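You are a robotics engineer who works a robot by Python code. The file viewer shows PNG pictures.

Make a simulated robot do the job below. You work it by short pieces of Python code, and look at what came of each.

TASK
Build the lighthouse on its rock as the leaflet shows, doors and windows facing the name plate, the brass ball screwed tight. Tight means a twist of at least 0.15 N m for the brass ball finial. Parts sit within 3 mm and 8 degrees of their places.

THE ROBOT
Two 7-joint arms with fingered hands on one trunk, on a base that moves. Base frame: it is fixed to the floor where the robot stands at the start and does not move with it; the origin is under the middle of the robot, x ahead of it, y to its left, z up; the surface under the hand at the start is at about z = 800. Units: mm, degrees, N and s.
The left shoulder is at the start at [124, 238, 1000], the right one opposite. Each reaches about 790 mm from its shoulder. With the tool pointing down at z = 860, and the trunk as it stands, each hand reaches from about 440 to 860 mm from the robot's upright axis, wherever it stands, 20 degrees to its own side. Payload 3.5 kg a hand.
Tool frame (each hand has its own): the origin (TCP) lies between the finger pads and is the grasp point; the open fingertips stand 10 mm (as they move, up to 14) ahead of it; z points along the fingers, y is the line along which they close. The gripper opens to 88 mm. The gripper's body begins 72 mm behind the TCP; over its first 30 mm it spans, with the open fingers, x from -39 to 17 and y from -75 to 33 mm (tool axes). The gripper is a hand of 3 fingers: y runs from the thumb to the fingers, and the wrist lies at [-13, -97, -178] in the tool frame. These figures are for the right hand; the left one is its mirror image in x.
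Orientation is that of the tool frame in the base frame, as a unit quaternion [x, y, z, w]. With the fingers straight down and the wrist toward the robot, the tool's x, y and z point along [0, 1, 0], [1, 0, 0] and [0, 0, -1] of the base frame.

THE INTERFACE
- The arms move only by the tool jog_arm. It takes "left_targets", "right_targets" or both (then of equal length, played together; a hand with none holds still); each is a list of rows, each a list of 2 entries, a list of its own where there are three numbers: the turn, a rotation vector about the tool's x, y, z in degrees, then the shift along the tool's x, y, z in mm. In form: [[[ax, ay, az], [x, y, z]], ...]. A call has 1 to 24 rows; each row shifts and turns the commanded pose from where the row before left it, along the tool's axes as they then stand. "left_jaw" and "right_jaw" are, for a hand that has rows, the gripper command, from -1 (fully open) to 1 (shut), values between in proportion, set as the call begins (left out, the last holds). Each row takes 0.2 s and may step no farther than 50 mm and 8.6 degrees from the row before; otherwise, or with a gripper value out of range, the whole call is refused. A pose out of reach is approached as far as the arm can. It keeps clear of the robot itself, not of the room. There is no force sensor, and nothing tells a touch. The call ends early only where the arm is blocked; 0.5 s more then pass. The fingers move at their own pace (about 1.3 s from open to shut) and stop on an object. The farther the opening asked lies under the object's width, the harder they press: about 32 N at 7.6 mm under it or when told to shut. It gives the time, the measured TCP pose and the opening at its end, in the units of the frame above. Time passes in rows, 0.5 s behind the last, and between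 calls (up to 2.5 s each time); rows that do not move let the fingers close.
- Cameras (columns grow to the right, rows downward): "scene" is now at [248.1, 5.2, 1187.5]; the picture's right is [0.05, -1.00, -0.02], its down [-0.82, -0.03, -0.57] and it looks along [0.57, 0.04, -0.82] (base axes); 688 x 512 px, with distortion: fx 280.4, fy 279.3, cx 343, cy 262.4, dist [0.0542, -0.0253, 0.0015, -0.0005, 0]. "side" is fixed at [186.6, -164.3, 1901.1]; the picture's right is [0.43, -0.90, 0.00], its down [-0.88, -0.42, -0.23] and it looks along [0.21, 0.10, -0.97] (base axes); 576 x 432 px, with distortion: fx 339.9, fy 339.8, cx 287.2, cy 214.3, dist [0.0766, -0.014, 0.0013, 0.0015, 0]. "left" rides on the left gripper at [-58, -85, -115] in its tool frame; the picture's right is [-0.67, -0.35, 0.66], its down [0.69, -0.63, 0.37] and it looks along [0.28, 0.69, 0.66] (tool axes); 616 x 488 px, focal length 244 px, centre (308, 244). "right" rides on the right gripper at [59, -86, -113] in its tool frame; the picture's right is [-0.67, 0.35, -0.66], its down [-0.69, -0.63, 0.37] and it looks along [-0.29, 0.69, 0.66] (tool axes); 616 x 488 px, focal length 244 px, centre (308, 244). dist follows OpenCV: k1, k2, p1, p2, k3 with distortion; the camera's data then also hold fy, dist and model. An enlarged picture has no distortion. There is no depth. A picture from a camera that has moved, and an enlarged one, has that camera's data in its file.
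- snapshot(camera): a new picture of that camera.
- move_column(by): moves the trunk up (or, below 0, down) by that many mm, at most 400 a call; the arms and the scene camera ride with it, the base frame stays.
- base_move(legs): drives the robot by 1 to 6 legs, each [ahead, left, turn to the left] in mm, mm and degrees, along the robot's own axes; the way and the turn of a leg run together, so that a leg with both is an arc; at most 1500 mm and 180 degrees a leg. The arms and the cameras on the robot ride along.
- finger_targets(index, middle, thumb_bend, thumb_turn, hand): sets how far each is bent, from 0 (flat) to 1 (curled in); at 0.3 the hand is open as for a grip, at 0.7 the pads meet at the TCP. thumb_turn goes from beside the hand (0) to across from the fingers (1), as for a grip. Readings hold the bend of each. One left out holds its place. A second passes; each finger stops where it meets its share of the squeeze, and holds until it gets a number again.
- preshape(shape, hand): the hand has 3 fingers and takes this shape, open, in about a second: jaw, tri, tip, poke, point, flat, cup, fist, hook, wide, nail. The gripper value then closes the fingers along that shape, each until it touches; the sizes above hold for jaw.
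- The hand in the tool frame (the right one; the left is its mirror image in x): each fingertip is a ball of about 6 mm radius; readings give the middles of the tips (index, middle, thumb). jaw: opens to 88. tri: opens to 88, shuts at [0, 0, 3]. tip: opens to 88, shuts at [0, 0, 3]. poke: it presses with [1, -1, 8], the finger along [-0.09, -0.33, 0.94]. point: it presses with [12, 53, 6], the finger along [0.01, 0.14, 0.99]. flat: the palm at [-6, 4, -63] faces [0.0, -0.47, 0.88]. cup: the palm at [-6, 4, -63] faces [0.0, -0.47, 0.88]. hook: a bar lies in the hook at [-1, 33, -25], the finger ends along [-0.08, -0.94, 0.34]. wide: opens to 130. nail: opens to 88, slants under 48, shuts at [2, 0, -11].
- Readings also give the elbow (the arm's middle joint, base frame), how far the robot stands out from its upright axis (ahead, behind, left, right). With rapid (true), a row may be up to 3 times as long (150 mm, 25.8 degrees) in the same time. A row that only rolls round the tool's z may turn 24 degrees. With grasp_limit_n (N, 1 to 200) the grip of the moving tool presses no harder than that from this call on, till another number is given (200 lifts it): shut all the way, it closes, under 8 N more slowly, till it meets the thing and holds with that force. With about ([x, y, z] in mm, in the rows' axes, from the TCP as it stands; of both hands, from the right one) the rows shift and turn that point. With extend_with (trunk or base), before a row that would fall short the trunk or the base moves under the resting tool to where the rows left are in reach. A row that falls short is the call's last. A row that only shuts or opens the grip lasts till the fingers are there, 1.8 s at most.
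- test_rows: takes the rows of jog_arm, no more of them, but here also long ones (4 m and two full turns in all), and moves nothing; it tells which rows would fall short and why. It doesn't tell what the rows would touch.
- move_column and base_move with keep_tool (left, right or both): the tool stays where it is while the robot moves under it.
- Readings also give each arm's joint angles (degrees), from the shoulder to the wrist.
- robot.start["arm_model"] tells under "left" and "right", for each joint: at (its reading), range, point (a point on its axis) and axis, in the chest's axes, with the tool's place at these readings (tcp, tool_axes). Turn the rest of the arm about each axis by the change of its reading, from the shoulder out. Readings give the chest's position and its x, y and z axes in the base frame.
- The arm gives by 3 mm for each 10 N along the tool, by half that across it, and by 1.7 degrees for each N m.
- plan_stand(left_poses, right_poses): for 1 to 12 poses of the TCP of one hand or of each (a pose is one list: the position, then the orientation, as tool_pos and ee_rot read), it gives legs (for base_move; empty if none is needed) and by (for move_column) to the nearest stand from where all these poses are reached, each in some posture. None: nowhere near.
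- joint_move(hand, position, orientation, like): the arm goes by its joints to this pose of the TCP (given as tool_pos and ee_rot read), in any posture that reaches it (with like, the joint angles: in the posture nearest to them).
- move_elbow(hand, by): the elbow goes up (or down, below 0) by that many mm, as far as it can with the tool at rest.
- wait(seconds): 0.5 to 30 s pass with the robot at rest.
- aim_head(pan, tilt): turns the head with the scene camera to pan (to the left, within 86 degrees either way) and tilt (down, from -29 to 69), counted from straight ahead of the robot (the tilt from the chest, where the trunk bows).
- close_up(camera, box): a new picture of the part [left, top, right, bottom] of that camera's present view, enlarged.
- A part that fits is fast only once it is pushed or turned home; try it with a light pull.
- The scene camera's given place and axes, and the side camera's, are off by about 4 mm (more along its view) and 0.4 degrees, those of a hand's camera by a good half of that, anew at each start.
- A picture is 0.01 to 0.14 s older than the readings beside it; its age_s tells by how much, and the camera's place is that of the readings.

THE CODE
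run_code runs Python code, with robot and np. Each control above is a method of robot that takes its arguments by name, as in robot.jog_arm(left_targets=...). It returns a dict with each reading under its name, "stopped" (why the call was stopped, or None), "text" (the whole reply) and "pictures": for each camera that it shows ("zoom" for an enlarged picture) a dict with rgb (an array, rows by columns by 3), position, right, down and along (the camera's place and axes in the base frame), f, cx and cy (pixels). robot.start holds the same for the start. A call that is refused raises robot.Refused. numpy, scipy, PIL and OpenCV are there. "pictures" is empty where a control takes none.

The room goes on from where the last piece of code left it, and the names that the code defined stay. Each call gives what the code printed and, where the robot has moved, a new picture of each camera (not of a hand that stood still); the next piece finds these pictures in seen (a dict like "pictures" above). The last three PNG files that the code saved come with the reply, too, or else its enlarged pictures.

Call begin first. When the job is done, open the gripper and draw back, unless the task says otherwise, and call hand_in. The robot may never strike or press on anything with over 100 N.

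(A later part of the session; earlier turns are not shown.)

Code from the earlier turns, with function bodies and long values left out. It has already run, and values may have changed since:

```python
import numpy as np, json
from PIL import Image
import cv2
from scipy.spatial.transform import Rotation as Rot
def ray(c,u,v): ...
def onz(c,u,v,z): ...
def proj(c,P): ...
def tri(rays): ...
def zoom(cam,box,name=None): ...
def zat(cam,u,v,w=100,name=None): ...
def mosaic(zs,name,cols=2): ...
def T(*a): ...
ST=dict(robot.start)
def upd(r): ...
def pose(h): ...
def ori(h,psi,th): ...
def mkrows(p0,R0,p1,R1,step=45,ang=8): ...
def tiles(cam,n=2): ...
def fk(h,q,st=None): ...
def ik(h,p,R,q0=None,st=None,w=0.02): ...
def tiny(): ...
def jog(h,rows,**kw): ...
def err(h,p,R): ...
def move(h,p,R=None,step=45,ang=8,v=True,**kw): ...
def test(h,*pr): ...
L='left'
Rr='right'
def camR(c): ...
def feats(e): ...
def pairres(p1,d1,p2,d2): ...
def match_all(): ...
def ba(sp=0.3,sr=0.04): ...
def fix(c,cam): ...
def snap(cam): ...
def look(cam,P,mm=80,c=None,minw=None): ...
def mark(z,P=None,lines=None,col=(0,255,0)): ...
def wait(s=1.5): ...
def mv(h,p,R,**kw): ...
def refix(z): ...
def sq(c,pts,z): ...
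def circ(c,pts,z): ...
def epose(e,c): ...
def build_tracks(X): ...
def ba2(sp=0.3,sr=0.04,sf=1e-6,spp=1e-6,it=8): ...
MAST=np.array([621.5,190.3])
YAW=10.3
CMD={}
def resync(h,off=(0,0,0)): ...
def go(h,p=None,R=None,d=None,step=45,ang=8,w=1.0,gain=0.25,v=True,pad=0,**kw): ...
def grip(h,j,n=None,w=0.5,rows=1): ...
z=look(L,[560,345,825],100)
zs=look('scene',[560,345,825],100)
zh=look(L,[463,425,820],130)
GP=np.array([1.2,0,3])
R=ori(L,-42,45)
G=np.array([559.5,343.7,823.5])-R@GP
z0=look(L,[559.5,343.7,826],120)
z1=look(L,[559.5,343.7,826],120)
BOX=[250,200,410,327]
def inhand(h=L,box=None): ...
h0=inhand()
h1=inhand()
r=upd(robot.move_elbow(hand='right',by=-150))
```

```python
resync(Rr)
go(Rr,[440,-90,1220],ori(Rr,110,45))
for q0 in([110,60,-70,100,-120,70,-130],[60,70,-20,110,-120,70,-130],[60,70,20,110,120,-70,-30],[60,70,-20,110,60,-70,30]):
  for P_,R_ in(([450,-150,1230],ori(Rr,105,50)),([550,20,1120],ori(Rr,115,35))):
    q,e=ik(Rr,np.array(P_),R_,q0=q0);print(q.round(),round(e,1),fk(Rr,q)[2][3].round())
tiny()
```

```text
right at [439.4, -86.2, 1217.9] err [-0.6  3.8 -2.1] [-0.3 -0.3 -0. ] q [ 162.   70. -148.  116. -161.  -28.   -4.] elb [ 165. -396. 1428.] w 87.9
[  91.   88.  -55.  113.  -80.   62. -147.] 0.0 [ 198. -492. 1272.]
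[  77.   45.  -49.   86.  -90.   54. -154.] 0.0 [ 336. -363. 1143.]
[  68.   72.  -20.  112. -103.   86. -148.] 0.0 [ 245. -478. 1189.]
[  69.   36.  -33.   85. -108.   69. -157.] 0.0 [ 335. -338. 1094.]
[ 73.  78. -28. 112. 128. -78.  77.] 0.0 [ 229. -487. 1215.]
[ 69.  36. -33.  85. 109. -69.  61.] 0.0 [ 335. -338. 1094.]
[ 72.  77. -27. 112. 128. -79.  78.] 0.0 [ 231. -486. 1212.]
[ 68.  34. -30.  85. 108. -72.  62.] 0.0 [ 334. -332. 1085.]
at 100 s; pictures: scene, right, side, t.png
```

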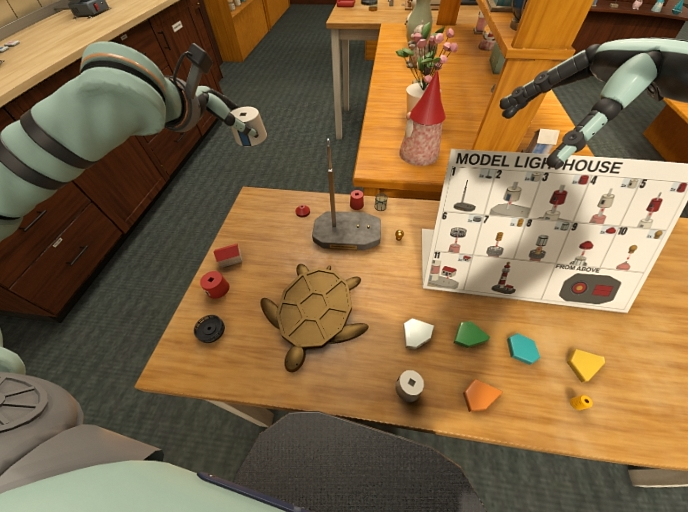

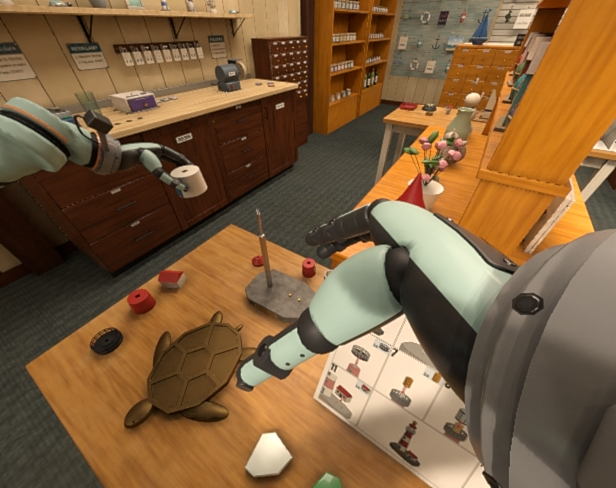

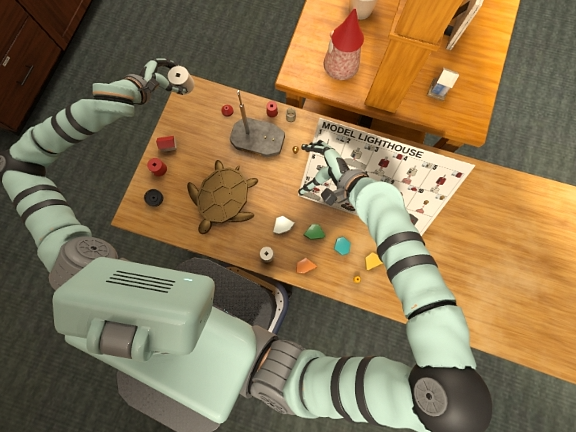

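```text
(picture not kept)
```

```python
def jm(h,p,R,like):
    r=upd(robot.joint_move(hand=h,position=list(map(float,p)),orientation=Rot.from_matrix(R).as_quat().tolist(),like=list(map(float,like))));wait(1.5);resync(h)
    print(h,ST[h+'_tool_pos'],ST[h+'_joint angles'],ST[h+'_elbow']);return r
try:
    jm(Rr,[450,-150,1230],ori(Rr,105,50),[73,78,-28,112,128,-78,77])
except robot.Refused as e: print(e)
tiny()
```

```text
right [449.2, -149.7, 1229.9] [77.0, 81.4, -33.3, 113.0, 130.4, -74.5, 75.9] [222.4, -491.0, 1227.5]
at 107 s; pictures: scene, right, side, t.png
```

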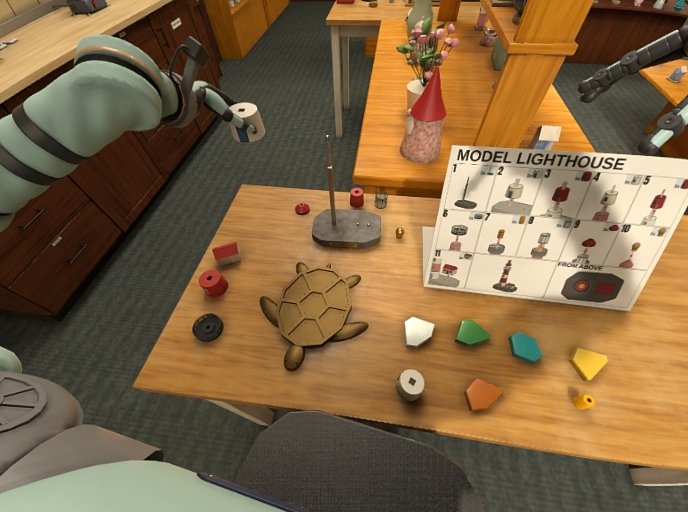

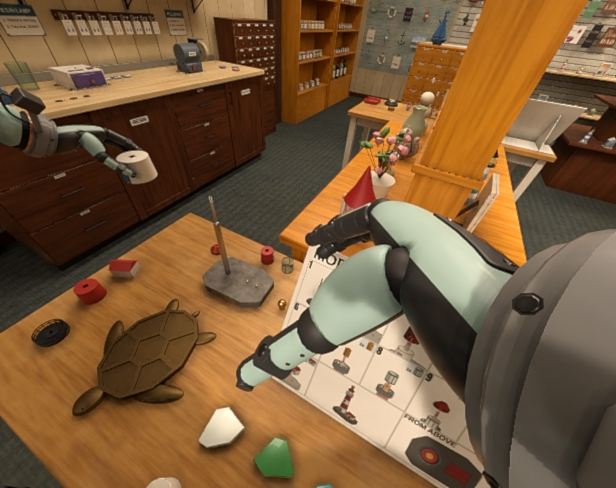

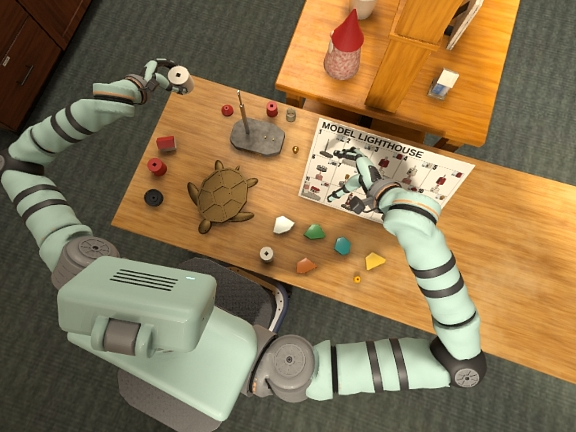

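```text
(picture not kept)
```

```python
go(Rr,[545,20,1115],ori(Rr,120,35))
print(err(L,*CMD[L]))
resync(L)
R=CMD[L][1]
go(L,np.r_[MAST,1114]-R@GP,step=25,w=1.5)
def views(P,mm=110,cams=(L,Rr,'scene')): return [look(c,P,mm) for c in cams]
V=views(np.r_[MAST,1095],120);mosaic(V,'a.png')
```

```text
right at [547.0, 20.3, 1115.9] err [2.  0.3 0.9] [-0.1 -0.1 -0.1] q [ 74.  41. -41.  84. 120. -64.  53.] elb [ 338. -350. 1117.] w 87.9
(array([ 0.27, -1.05, -0.98]), array([ 0.08,  0.03, -0.12]))
left at [620.2, 193.5, 1118.6] err [-0.4  2.3  1.6] [-0.2 -0.   0.1] q [ 65.  56. -33. 108.  68. -98. 141.] elb [ 294.  430. 1118.] w 49.2
at 114 s; pictures: scene, right, left, side, a.png
```

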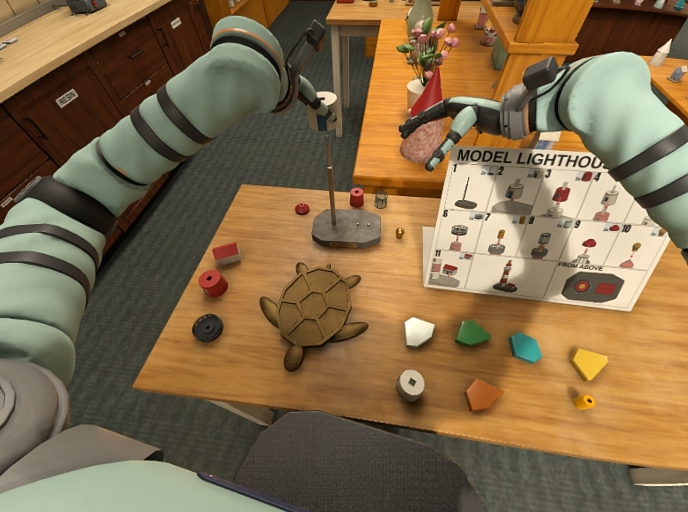

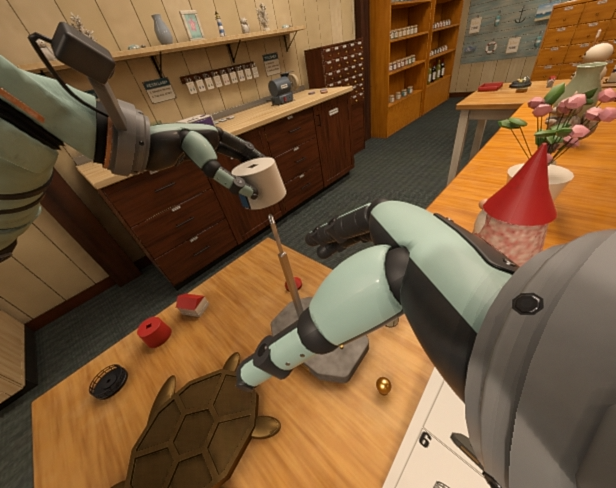

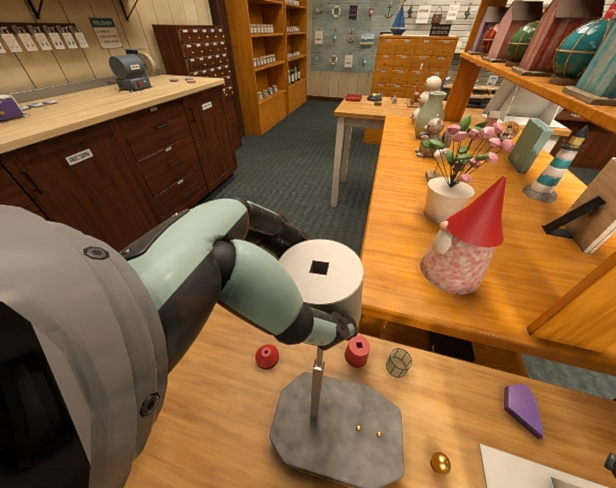

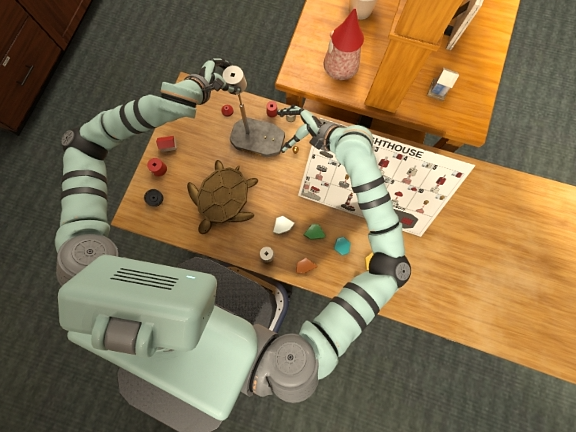

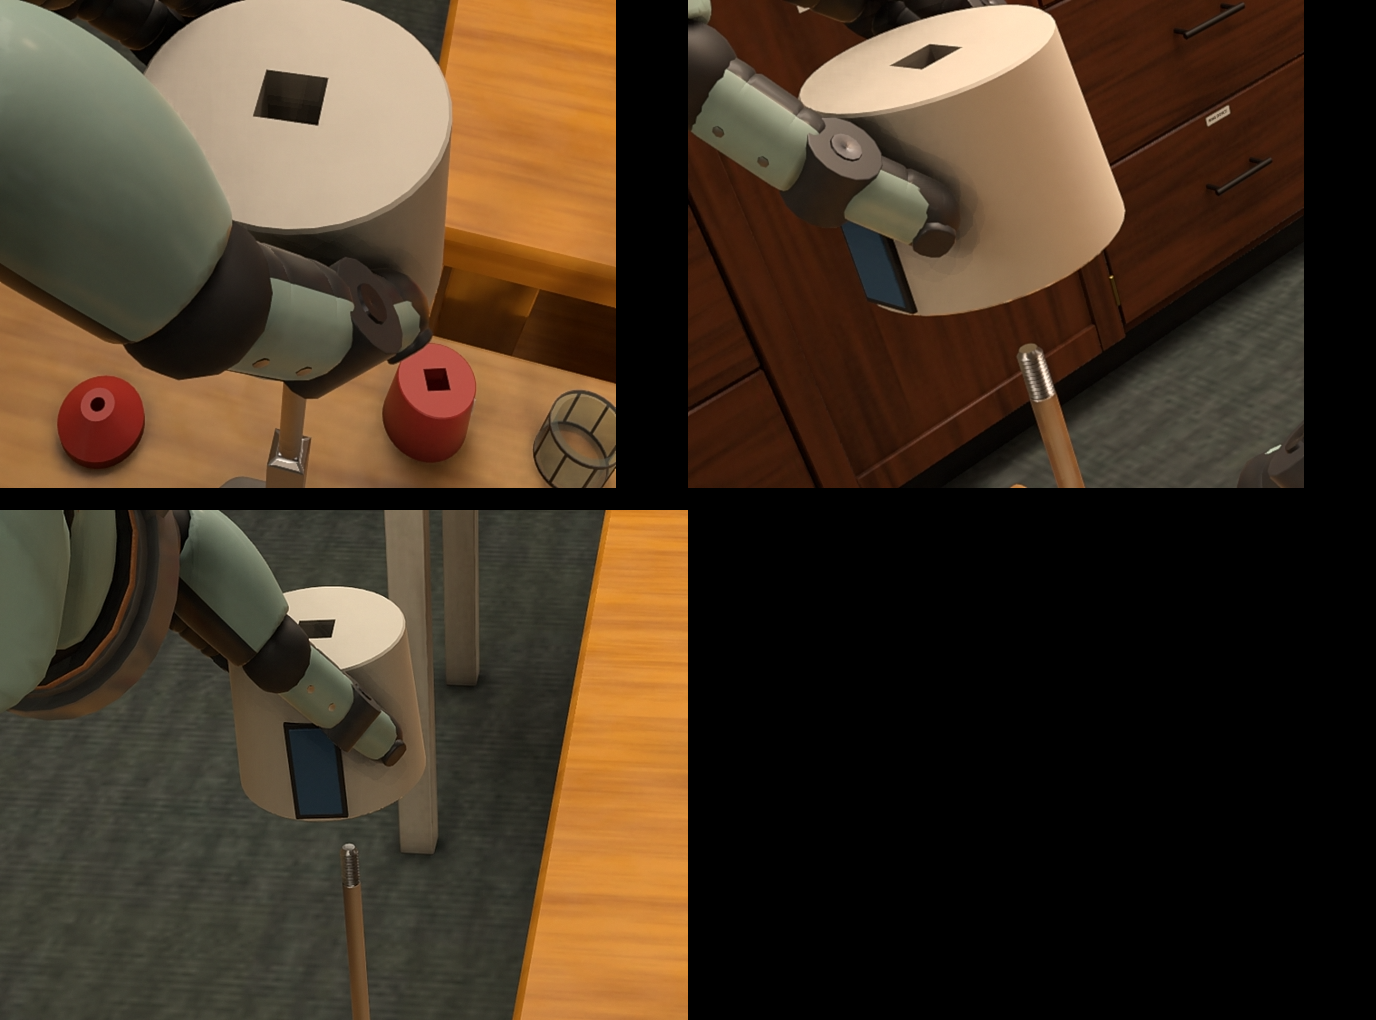

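```python
from scipy.ndimage import map_coordinates,gaussian_filter
def rz(a): return Rot.from_euler('z',a,degrees=True).as_matrix()
def e_circle(r,z,a0,a1,n=40):
    a=np.linspace(a0,a1,n,endpoint=False)+(a1-a0)/n/2
    return np.c_[r*np.cos(a),r*np.sin(a),np.full(n,z)],np.c_[-np.sin(a),np.cos(a),np.zeros(n)]
def e_line(p,q,n=10,m=0.1):
    p,q=np.array(p,float),np.array(q,float);t=np.linspace(m,1-m,n)[:,None]
    return p+t*(q-p),np.tile((q-p)/np.linalg.norm(q-p),(n,1))
def silang(c,r0,z0,r1,z1):
    k=(r1-r0)/(z1-z0);return np.arctan2(c[1],c[0]),np.arccos(np.clip((r0+k*(c[2]-z0))/np.hypot(c[0],c[1]),-1,1))
def e_sil(c,r0,z0,r1,z1,n=14):
    a,b=silang(c,r0,z0,r1,z1)
    return [e_line([r0*np.cos(t),r0*np.sin(t),z0],[r1*np.cos(t),r1*np.sin(t),z1],n) for t in(a-b,a+b)]
def m_drum(c,s):   # origin: centre of the underside
    rb,rt,h,w=s;a,b=silang(c,rb,0,rt,h);E=e_sil(c,rb,0,rt,h)
    E.append(e_circle(rb-0.15,0.4,a-b,a+b,30));E.append(e_circle(rt-0.4,h-0.1,a+b,a-b+2*np.pi,30));E.append(e_circle(rt-0.6,h,a-b*.9,a+b*.9,24))
    q=np.array([[1,1],[-1,1],[-1,-1],[1,-1],[1,1]])*w/2
    for i in range(4):E.append(e_line([*q[i],h],[*q[i+1],h],6,0.15))
    return E
def mk_mast(zlo=830,zhi=1069):
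    def m(c,s):
        E=[]
        if min(zhi,1056)-max(zlo,1004)>4:E+=e_sil(c,3,max(zlo,1004),3,min(zhi,1056),24)
        if zhi>=1069:
            a=np.arctan2(c[1],c[0]);E.append(e_circle(2.0,1069,a+1.8,a-1.8+2*np.pi,8))
        if min(zhi,998)-zlo>4:
            q=np.array([[1,1],[-1,1],[-1,-1],[1,-1]])*5.;d=q-c[:2];an=np.arctan2(d[:,1]*-c[0]+d[:,0]*c[1],d@-c[:2])
            for i in(an.argmin(),an.argmax()):E.append(e_line([*q[i],zlo],[*q[i],min(zhi,998)],30,0.02))
        return E
    return m
class Ob:
    def __init__(s,model,p,R,shape=(),sp=(5,5,5),sr=(5,5,5),ss=None):
        s.model=model;s.p=np.array(p,float);s.R=np.array(R);s.shape=np.array(shape,float);s.pr=np.r_[sp,sr,ss if ss is not None else [1e-3]*len(shape)]
    def at(s,x): return s.p+x[:3],Rot.from_rotvec(x[3:6],degrees=True).as_matrix()@s.R,s.shape+x[6:]
    def pts(s,x,C):
        p,R,sh=s.at(x);E=s.model(R.T@(C-p),sh)
        if not E: return np.zeros((0,3)),np.zeros((0,3))
        return np.vstack([e[0] for e in E])@R.T+p,np.vstack([e[1] for e in E])@R.T
    def tilt(s): return np.degrees(s.R[:2,2])
    def yaw(s): return np.degrees(np.arctan2(s.R[1,0],s.R[0,0]))
def fit(V,obs,search=(22,14,9,6,4,3,3),sc=0.8,thr=3.0,name='a.png',cols=2):
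    ofs=np.cumsum([0]+[len(o.pr) for o in obs]);nx=ofs[-1]+3*len(V);x=np.zeros(nx);pr=np.r_[np.concatenate([o.pr for o in obs]),[sc]*(3*len(V))]
    IM=[np.stack([gaussian_filter(np.sqrt(v['rgb'][...,k].astype(float)*255),1.0) for k in range(3)]) for v in V]
    def cam(x,i): c=dict(V[i]);c['position']=V[i]['position']+x[ofs[-1]+3*i:][:3];return c
    def pts(x,i):
        c=cam(x,i);a=[o.pts(x[ofs[k]:ofs[k+1]],c['position']) for k,o in enumerate(obs)];return c,np.vstack([b[0] for b in a]),np.vstack([b[1] for b in a])
    for s in search:
        D=[]
        for i in range(len(V)):
            c,P,Tn=pts(x,i);u=proj(c,P);t=proj(c,P+0.05*Tn)-u;t/=np.linalg.norm(t,axis=1,keepdims=True);n=np.c_[-t[:,1],t[:,0]]
            k=np.arange(-s-1,s+1.01,0.25);H,W=IM[i].shape[1:]
            val=0
            for o_ in(-2,0,2):
                q=u[:,None]+k[None,:,None]*n[:,None]+o_*t[:,None]-0.5
                val=val+np.stack([map_coordinates(IM[i][ch],[q[...,1],q[...,0]],order=1,mode='nearest') for ch in range(3)])/3
            g=np.linalg.norm(val[...,4:]-val[...,:-4],axis=0);kk=k[2:-2]
            pk=np.zeros_like(g);pk[:,1:-1]=np.where((g[:,1:-1]>=g[:,2:])&(g[:,1:-1]>=g[:,:-2]),g[:,1:-1],0)
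            j=(np.sqrt(pk)*np.exp(-(kk/s)**2*0.7)).argmax(1);gm=pk[np.arange(len(j)),j]
            ok=(gm>thr)&(u[:,0]>3)&(u[:,0]<W-3)&(u[:,1]>3)&(u[:,1]<H-3)
            D.append((u+kk[j][:,None]*n,n,ok*np.minimum(1,gm/12)**.5))
        def res(x): return np.concatenate([((proj(*pts(x,i)[:2])-D[i][0])*D[i][1]).sum(1) for i in range(len(V))])
        w0=np.concatenate([d[2] for d in D]);r=res(x);J=np.stack([(res(x+1e-3*np.eye(nx)[k])-r)/1e-3 for k in range(nx)],1);dx=np.zeros(nx)
        for it in range(12):
            rr=r+J@dx;w=w0/(1+(rr/max(1.0,s/(2+it*.4)))**2)/1.5
            Hh=(J*w[:,None]).T@(J*w[:,None])+np.diag(1/pr**2);dx=-np.linalg.solve(Hh,(J*w[:,None]).T@(r*w)+x/pr**2)
        x=x+dx
    r=res(x);sd=np.sqrt(np.diag(np.linalg.inv(Hh)));ims=[];k0=0
    for i in range(len(V)):
        c,P,_=pts(x,i);u=proj(c,P);im=V[i]['rgb'].copy()
        for (a,b),rr,ww in zip(u,r[k0:],w0[k0:]):
            cv2.circle(im,(int(round((a-.5)*16)),int(round((b-.5)*16))),20,(0,255,0) if ww>0 and abs(rr)<1.6 else (255,0,255),-1,cv2.LINE_AA,4)
        k0+=len(u);ims.append(im)
    if name: mosaic(ims,name,cols)
    for k,o in enumerate(obs):
        o.p,o.R,o.shape=o.at(x[ofs[k]:ofs[k+1]]);print('ob',k,'p',o.p,'tilt',o.tilt(),'yaw %.1f'%o.yaw(),'shape',o.shape,'sd',sd[ofs[k]:ofs[k]+6])
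    print('inliers %.2f'%((abs(r)<1.6)&(w0>0)).mean(),'cam',x[ofs[-1]:].round(1))
def mastob(zlo=830,zhi=1069): return Ob(mk_mast(zlo,zhi),[*MAST,0],rz(YAW),(),(2,2,1e-3),(1e-4,1e-4,1e-3))
p,R=pose(L)
dr=Ob(m_drum,p+R@GP-[0,0,22],rz(YAW),[29.4,26.2,42,10.7],(3,3,3),(3,3,3),[.5,.5,1,.2]);ms=mastob(940)
fit(V,[dr,ms])
```

```text
ob 0 p [ 622.64  194.44 1093.07] tilt [-1.77  2.26] yaw 10.8 shape [29.15 26.36 42.16 10.63] sd [0.56 0.51 0.18 0.12 0.13 1.08]
ob 1 p [621.25 190.7    0.  ] tilt [-0.  0.] yaw 10.3 shape [] sd [0.56 0.5  0.   0.   0.   0.  ]
inliers 0.60 cam [ 0.3  0.2 -0.5 -0.3  0.  -0.5 -0.1 -0.5  0.3]
at 114 s; pictures: a.png
```

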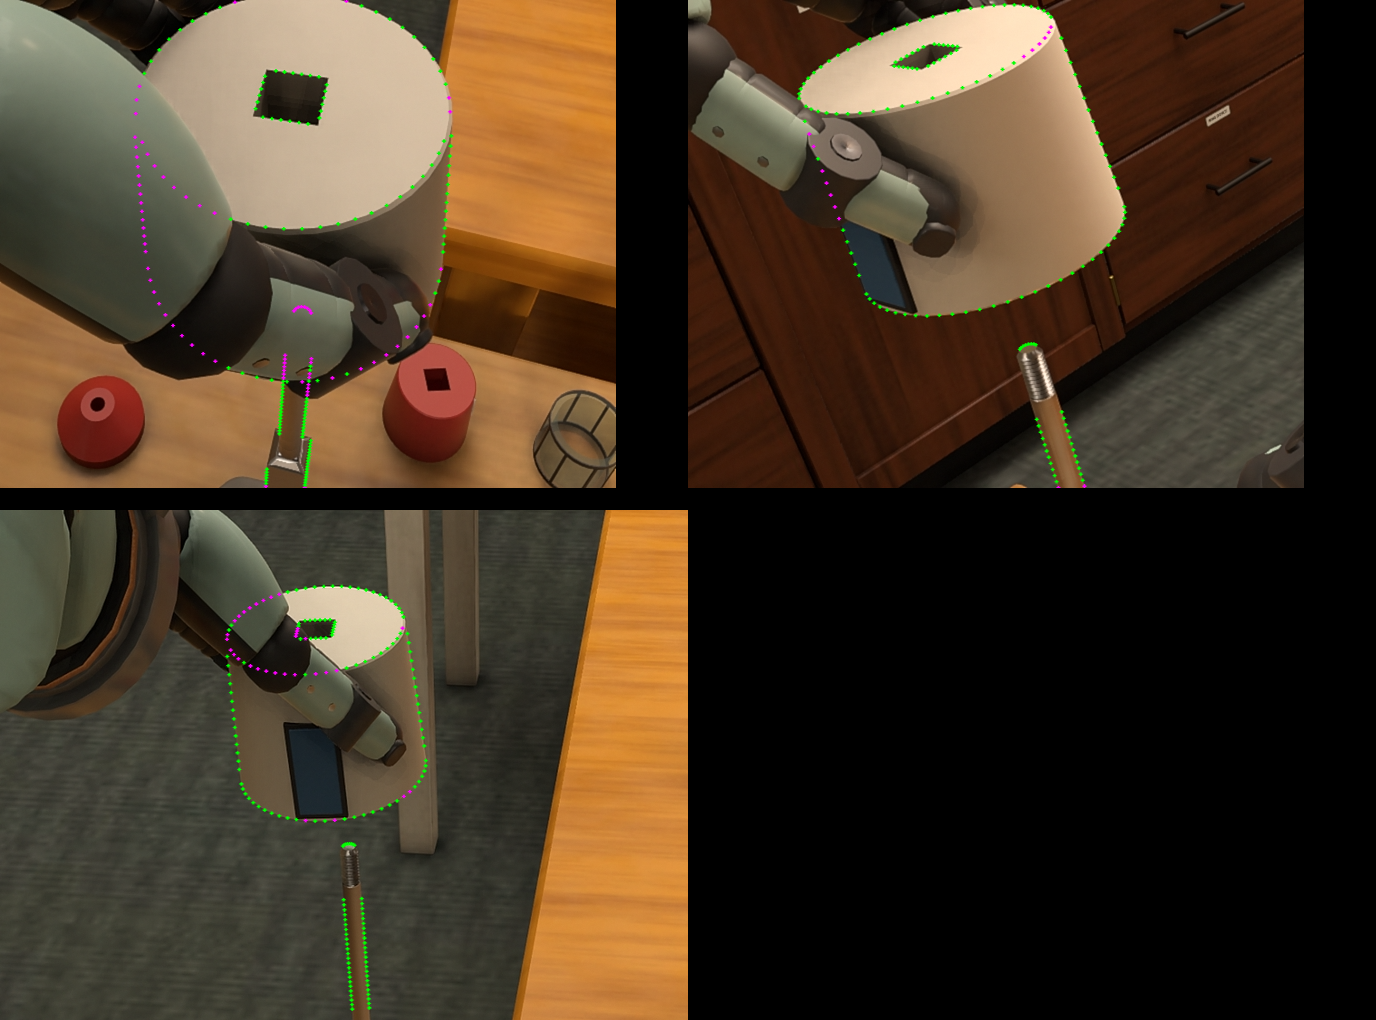

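```python
def align(h,ob,target,yaw=None,step=6,w=1.2,tilt=True,**kw):
    """move so that the held object's origin goes to target, upright, at heading yaw"""
    zz=ob.R[:,2];ax=np.cross(zz,[0,0,1]);dR=Rot.from_rotvec(ax/max(np.linalg.norm(ax),1e-9)*np.arccos(np.clip(zz[2],-1,1))).as_matrix() if tilt else np.eye(3)
    if yaw is not None:
        R1=dR@ob.R;dR=rz((yaw-np.degrees(np.arctan2(R1[1,0],R1[0,0]))+180)%360-180)@dR
    p0,R0=CMD[h];pm=pose(h)[0];t=np.array(target,float)
    d=(t+dR@(pm-ob.p))-pm
    ob.p=t.copy();ob.R=dR@ob.R
    return go(h,p0+d,dR@R0,step=step,w=w,gain=0,**kw)
def shift(h,ob,d,step=6,w=1.2,**kw):
    ob.p=ob.p+np.array(d,float);return go(h,d=d,step=step,w=w,gain=0,**kw)
def refit(ob,ms,P=None,mm=120,cams=(L,Rr,'scene'),**kw):
    global V
    V=views(ob.p+[0,0,8] if P is None else P,mm,cams);fit(V,[ob,ms],**kw);print('offset to mast',(ob.p-ms.p)[:2],'top offset',(ob.p+ob.R[:,2]*42-ms.p)[:2])
dr.pr[6:]=0.05
align(L,dr,[*ms.p[:2],1076],YAW)
refit(dr,ms,cols=3)
```

```text
left at [618.4, 187.3, 1100.8] err [-1.5  0.3  0.5] [ 0.  -0.1  0.3] q [  65.   54.  -35.  107.   68. -100.  141.] elb [ 296.  424. 1116.] w 49.2
ob 0 p [ 620.58  191.11 1075.33] tilt [-0.45 -0.5 ] yaw 9.5 shape [29.15 26.37 42.15 10.63] sd [0.51 0.48 0.36 0.11 0.12 1.08]
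ob 1 p [621.15 190.98   0.  ] tilt [-0.  0.] yaw 10.3 shape [] sd [0.51 0.48 0.   0.   0.   0.  ]
inliers 0.59 cam [ 0.6 -0.5 -0.3 -0.4  0.5 -0.2 -0.1 -0.   0.5]
offset to mast [-0.57  0.12] top offset [-0.91 -0.24]
at 116 s; pictures: scene, left, side
```

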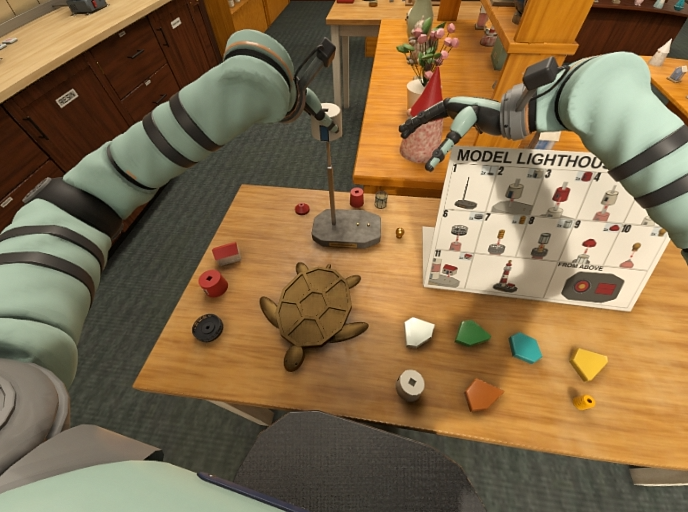

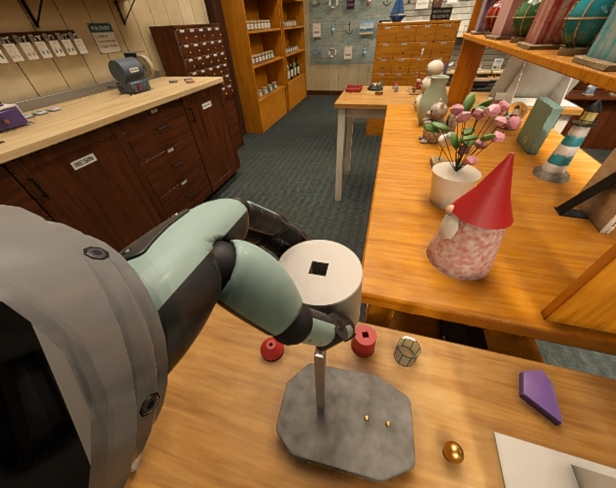

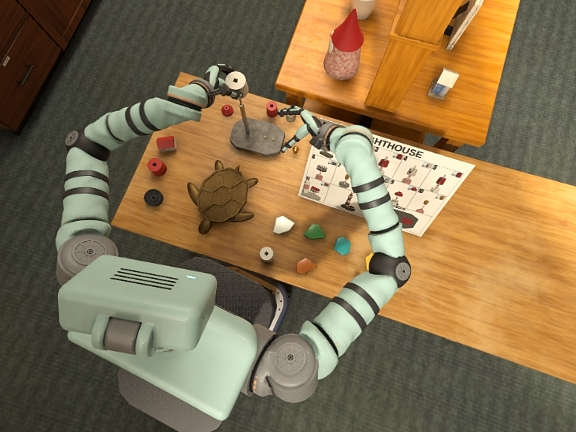

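```python
align(L,dr,[*ms.p[:2],1007],YAW,step=6)
ms=Ob(mk_mast(940),ms.p,rz(YAW),(),(2,2,1e-3),(1e-4,1e-4,1e-3))
refit(dr,ms,mm=130)
```

```text
left at [621.6, 189.1, 1032.9] err [0.9 2.  0.9] [-0.2  0.1  0.5] q [ 57.  52. -37. 107.  58. -93. 141.] elb [ 281.  426. 1078.] w 49.2
ob 0 p [ 622.27  191.06 1006.97] tilt [0.21 0.88] yaw 10.7 shape [29.15 26.39 42.13 10.63] sd [0.51 0.48 0.15 0.13 0.14 1.14]
ob 1 p [621.42 190.79   0.  ] tilt [ 0. -0.] yaw 10.3 shape [] sd [0.51 0.48 0.   0.   0.   0.  ]
inliers 0.65 cam [ 0.3  0.8 -0.3 -0.3 -0.3 -0.3 -0.1 -0.4  0.4]
offset to mast [0.85 0.27] top offset [1.01 0.92]
at 120 s; pictures: scene, left, side, a.png
```

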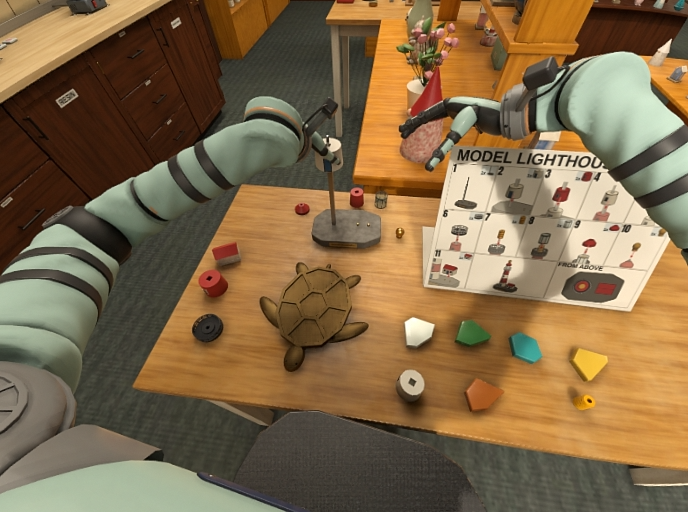

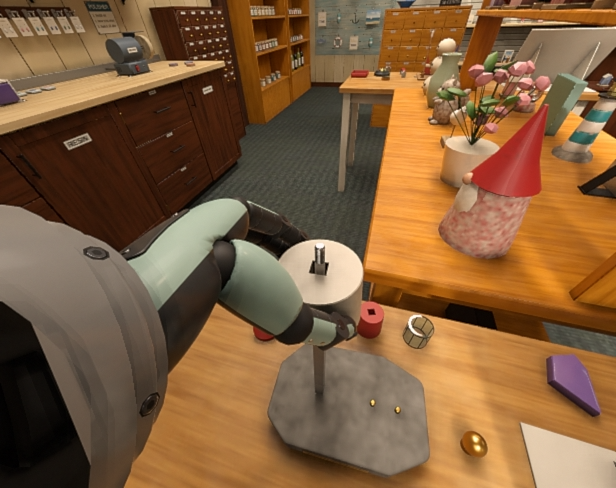

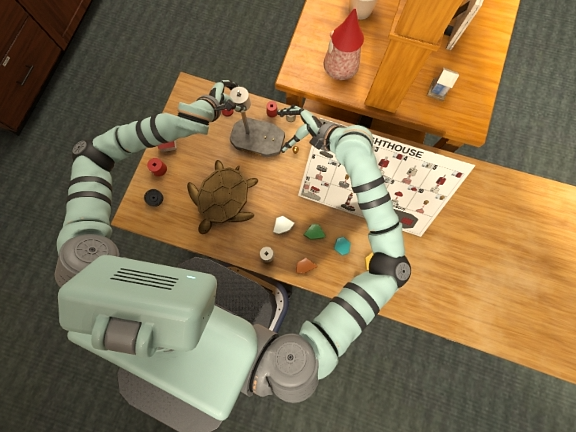

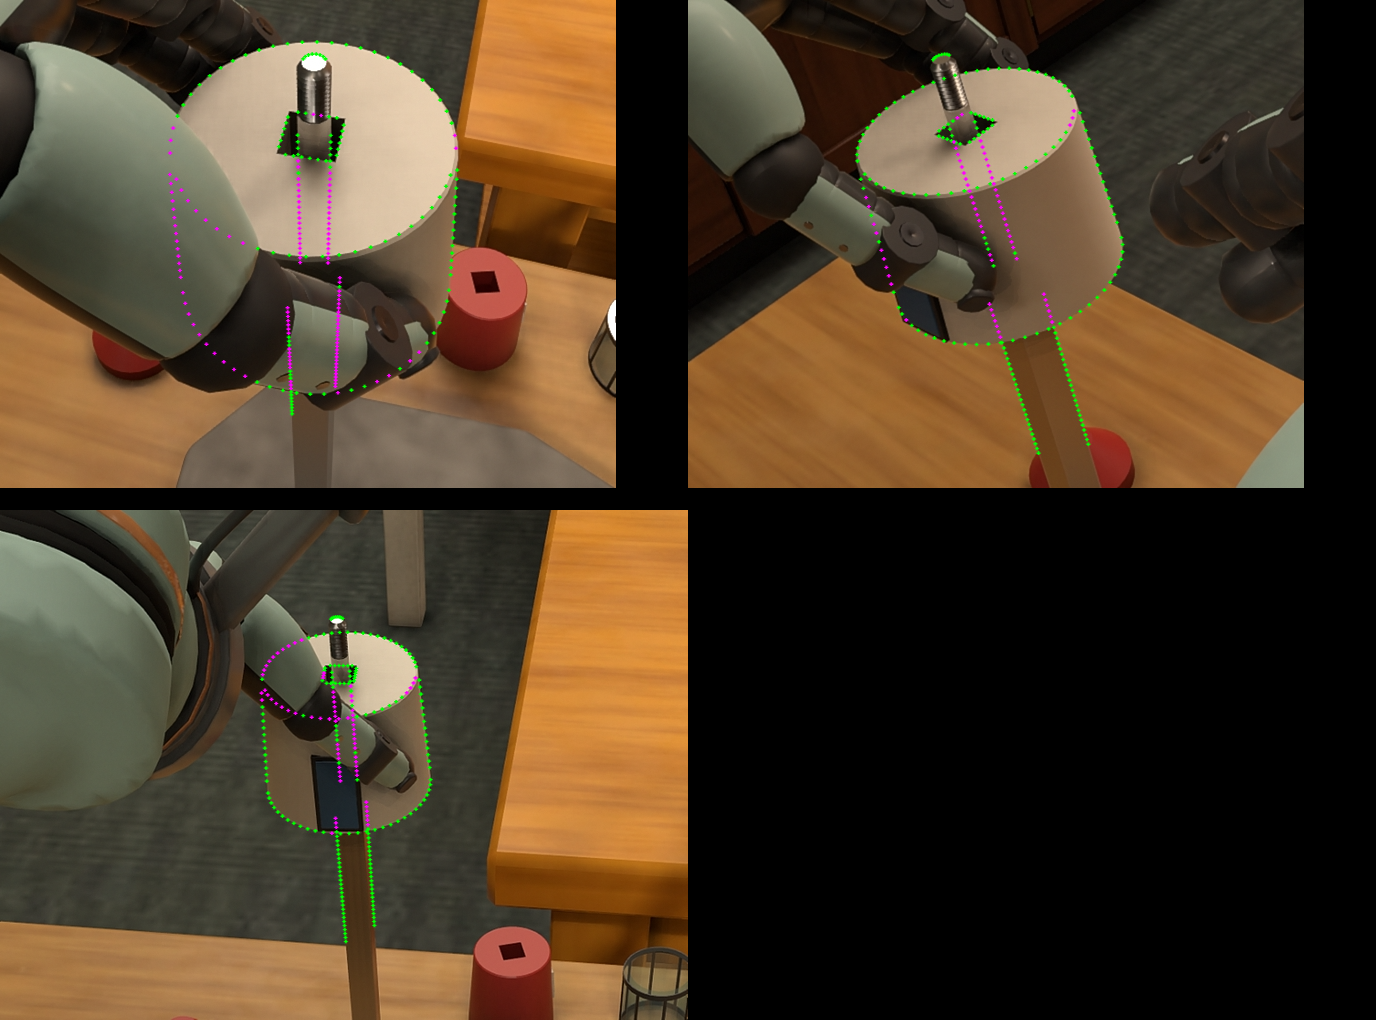

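```python
def rel(h,ob): p,R=pose(h);return R.T@(ob.p-p)
print('rel',rel(L,dr))
dr.R=Rot.from_rotvec(0.6*Rot.from_matrix(dr.R@rz(YAW).T).as_rotvec()).as_matrix()@rz(YAW)
align(L,dr,[*(ms.p[:2]+0.25*(dr.p-ms.p)[:2]),1003],YAW,step=3,w=0.5)
shift(L,dr,[0,0,-11],step=2)
refit(dr,ms,mm=130,search=(12,8,5,3,3));print('rel',rel(L,dr))
```

```text
rel [18.11  2.1  18.55]
left at [620.7, 188.3, 1029.9] err [0.7 1.6 1.9] [-0.1  0.   0.2] q [ 57.  52. -38. 108.  57. -93. 140.] elb [ 282.  424. 1076.] w 49.2
left at [619.7, 188.5, 1017.8] err [-0.3  1.8  0.8] [-0.1  0.   0.2] q [ 56.  52. -38. 107.  55. -91. 140.] elb [ 279.  425. 1071.] w 49.2
ob 0 p [621.45 190.94 992.23] tilt [-0.27  0.22] yaw 10.4 shape [29.15 26.4  42.12 10.62] sd [0.51 0.48 0.17 0.13 0.15 1.13]
ob 1 p [621.27 190.99   0.  ] tilt [-0. -0.] yaw 10.3 shape [] sd [0.51 0.48 0.   0.   0.   0.  ]
inliers 0.63 cam [ 0.5  0.1  0.4 -0.5 -0.1 -0.3 -0.  -0.1  0.3]
offset to mast [ 0.18 -0.06] top offset [-0.01  0.1 ]
rel [17.49  2.93 18.67]
at 124 s; pictures: scene, left, side, a.png
```

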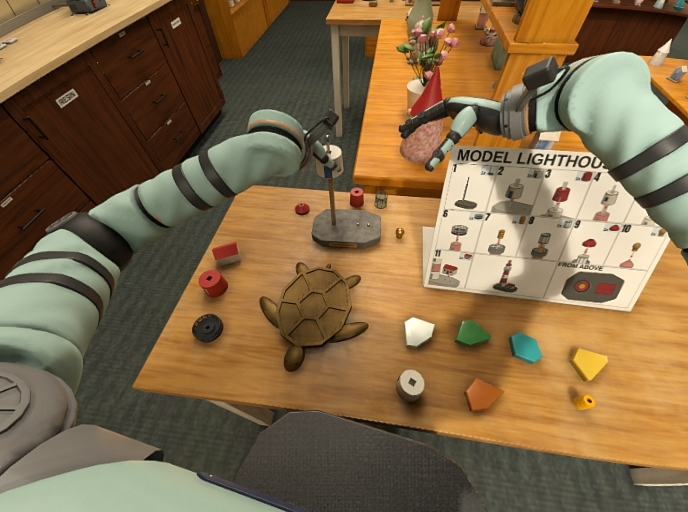

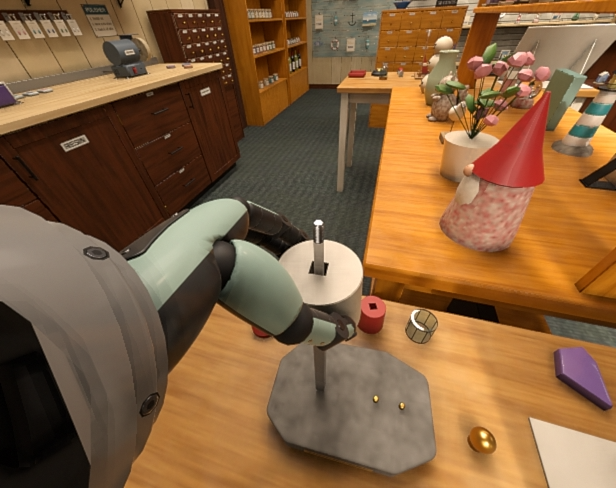

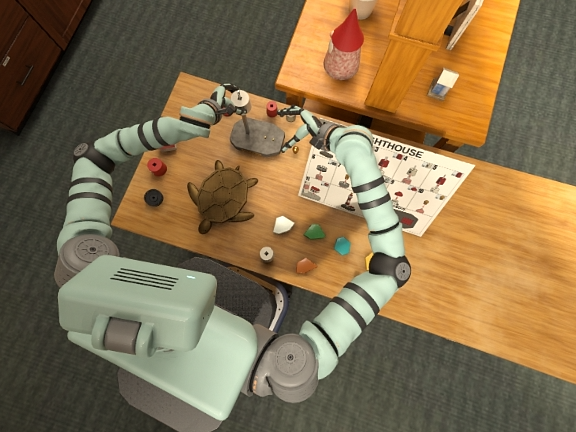

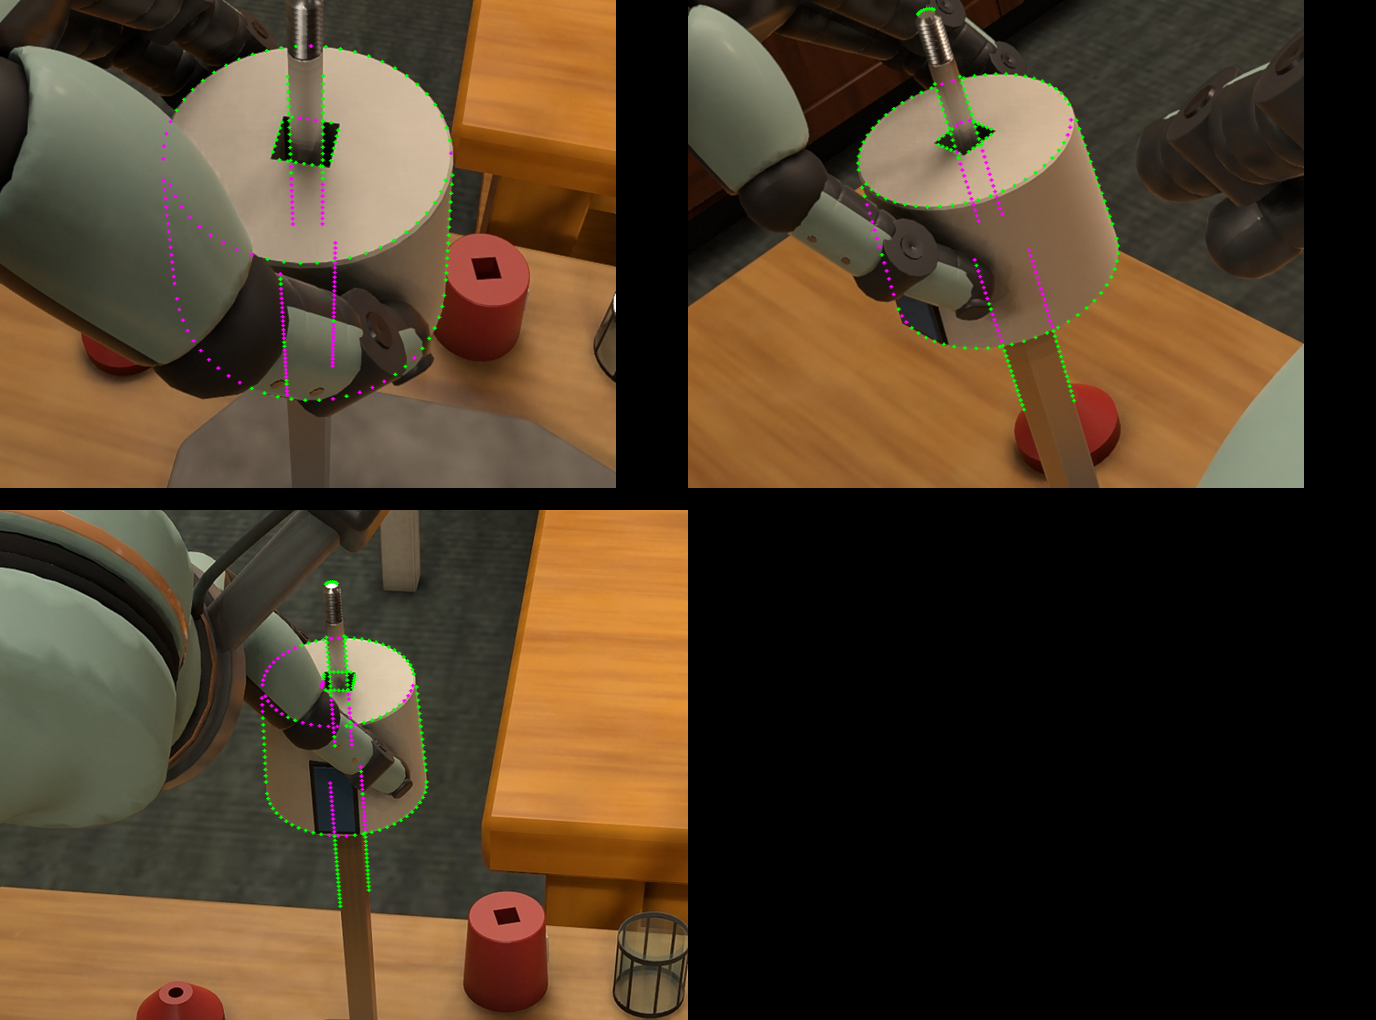

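```python
import io,contextlib,copy
def quiet(f,*a,**k):
    with contextlib.redirect_stdout(io.StringIO()): return f(*a,**k)
def camrel(h,ob):
    z=inhand(h);o=copy.deepcopy(ob);o.pr[:6]=[2,2,2,1,1,1];quiet(fit,[z],[o],search=(14,9,6,4,3),sc=1e-3,name=None)
    t=o.p+o.R[:,2]*o.shape[2];return np.array(t-z['position']),z,o
def slide(h,ob,zend,stage=28,step=4,lim=2.5):
    r0,z,o=camrel(h,ob)
    while ob.p[2]>zend+0.01:
        quiet(shift,h,ob,[0,0,-min(stage,ob.p[2]-zend)],step=step,w=0.5)
        r,z,o=camrel(h,ob);print('z %.1f'%ob.p[2],'slip',(r-r0).round(1),'err',err(h,*CMD[h])[0].round(1),'tilt',o.tilt().round(1),'w',ST[h+'_gripper_width'])
        if np.linalg.norm(r-r0)>lim: print('SLIP');break
    return z
z=slide(L,dr,832);Image.fromarray(z['rgb']).save('a.png')
```

```text
z 964.2 slip [ 0.4 -0.5 -0.1] err [-0.1  1.7  1.1] tilt [0.2 0.5] w 49.2
z 936.2 slip [0.2 0.1 0.2] err [-0.3  0.9 -0.6] tilt [0.  0.5] w 49.4
z 908.2 slip [ 0.2 -0.1 -0. ] err [-0.7  1.2 -0.9] tilt [-0.   0.7] w 49.4
z 880.2 slip [-0.2  0.  -0.1] err [-0.2  1.5 -0.4] tilt [0.  0.5] w 48.9
z 852.2 slip [-0.1 -0.4 -0.5] err [-1.   0.8  0.4] tilt [ 0.1 -0.3] w 50.8
z 832.0 slip [ 0.1 -0.1 -0.3] err [-0.4  1.1 -0.8] tilt [0.  0.1] w 50.8
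at 137 s; pictures: scene, left, side, a.png
```

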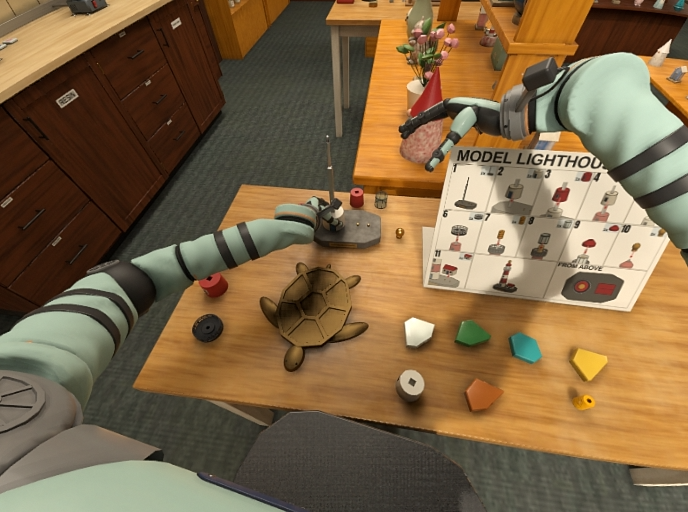

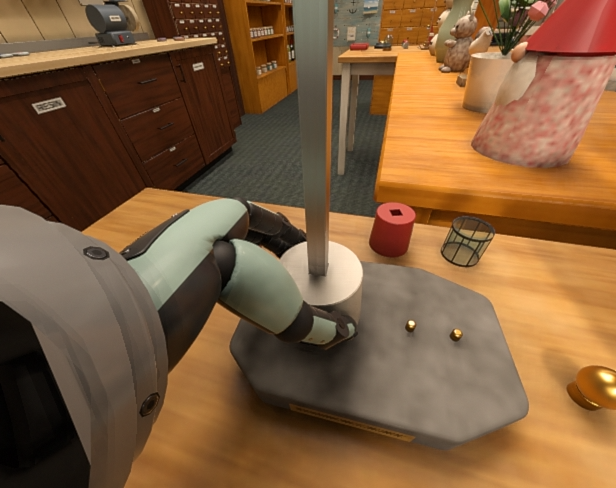

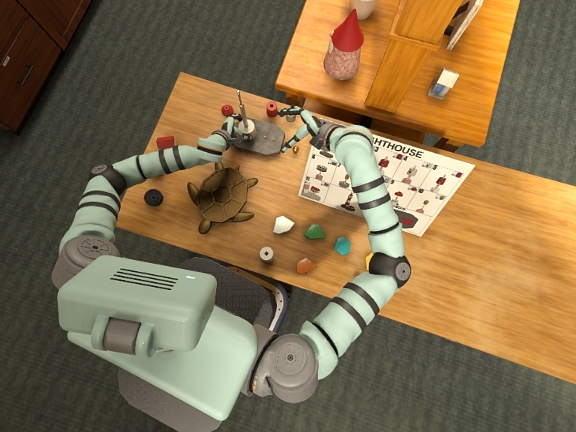

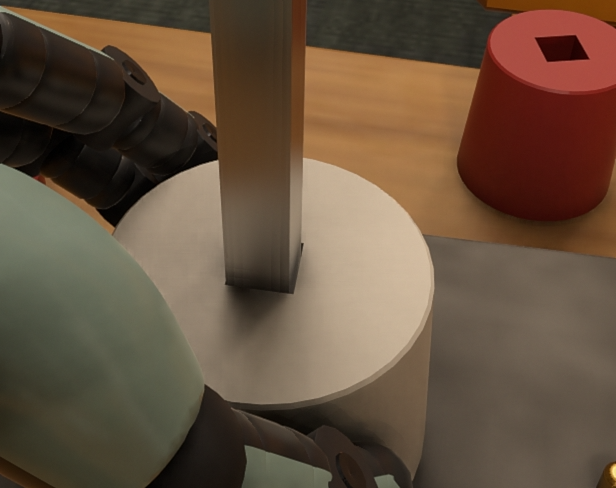

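```python
z=slide(L,dr,823.5,stage=3,step=1.5,lim=1.5)
def release(h,back=70,up=30,j=-1):
    grip(h,j,w=0.6)
    zz=CMD[h][1][:,2].copy();zz[2]=0;zz/=np.linalg.norm(zz)
    go(h,d=-back*zz+[0,0,up],step=18)
release(L)
go(L,[500,330,960],ori(L,-60,60))
z=look(L,[*MAST,850],150);Image.fromarray(z['rgb']).save('a.png')
```

```text
z 829.0 slip [0.7 0.5 1.6] err [-0.3  0.9 -0.9] tilt [-0.5  0.4] w 50.8
SLIP
grip 81.9 [[-4.8, 47.7, 3.4], [9.1, 50.0, 2.4], [0.0, -50.7, 0.9]] [619.2, 188.5, 854.5]
left at [570.9, 237.1, 883.8] err [-0.4  0.2 -0. ] [-0.1  0.   0.2] q [ 36.  57. -42. 110.  33. -71. 141.] elb [ 206.  465. 1027.] w 81.9
left at [499.3, 331.2, 960.2] err [-0.7  1.2  0.2] [ 0.1 -0.1  0.2] q [ 35.  91. -39. 122.  60. -53. 116.] elb [ 135.  535. 1172.] w 81.9
at 150 s; pictures: scene, left, side, a.png
```

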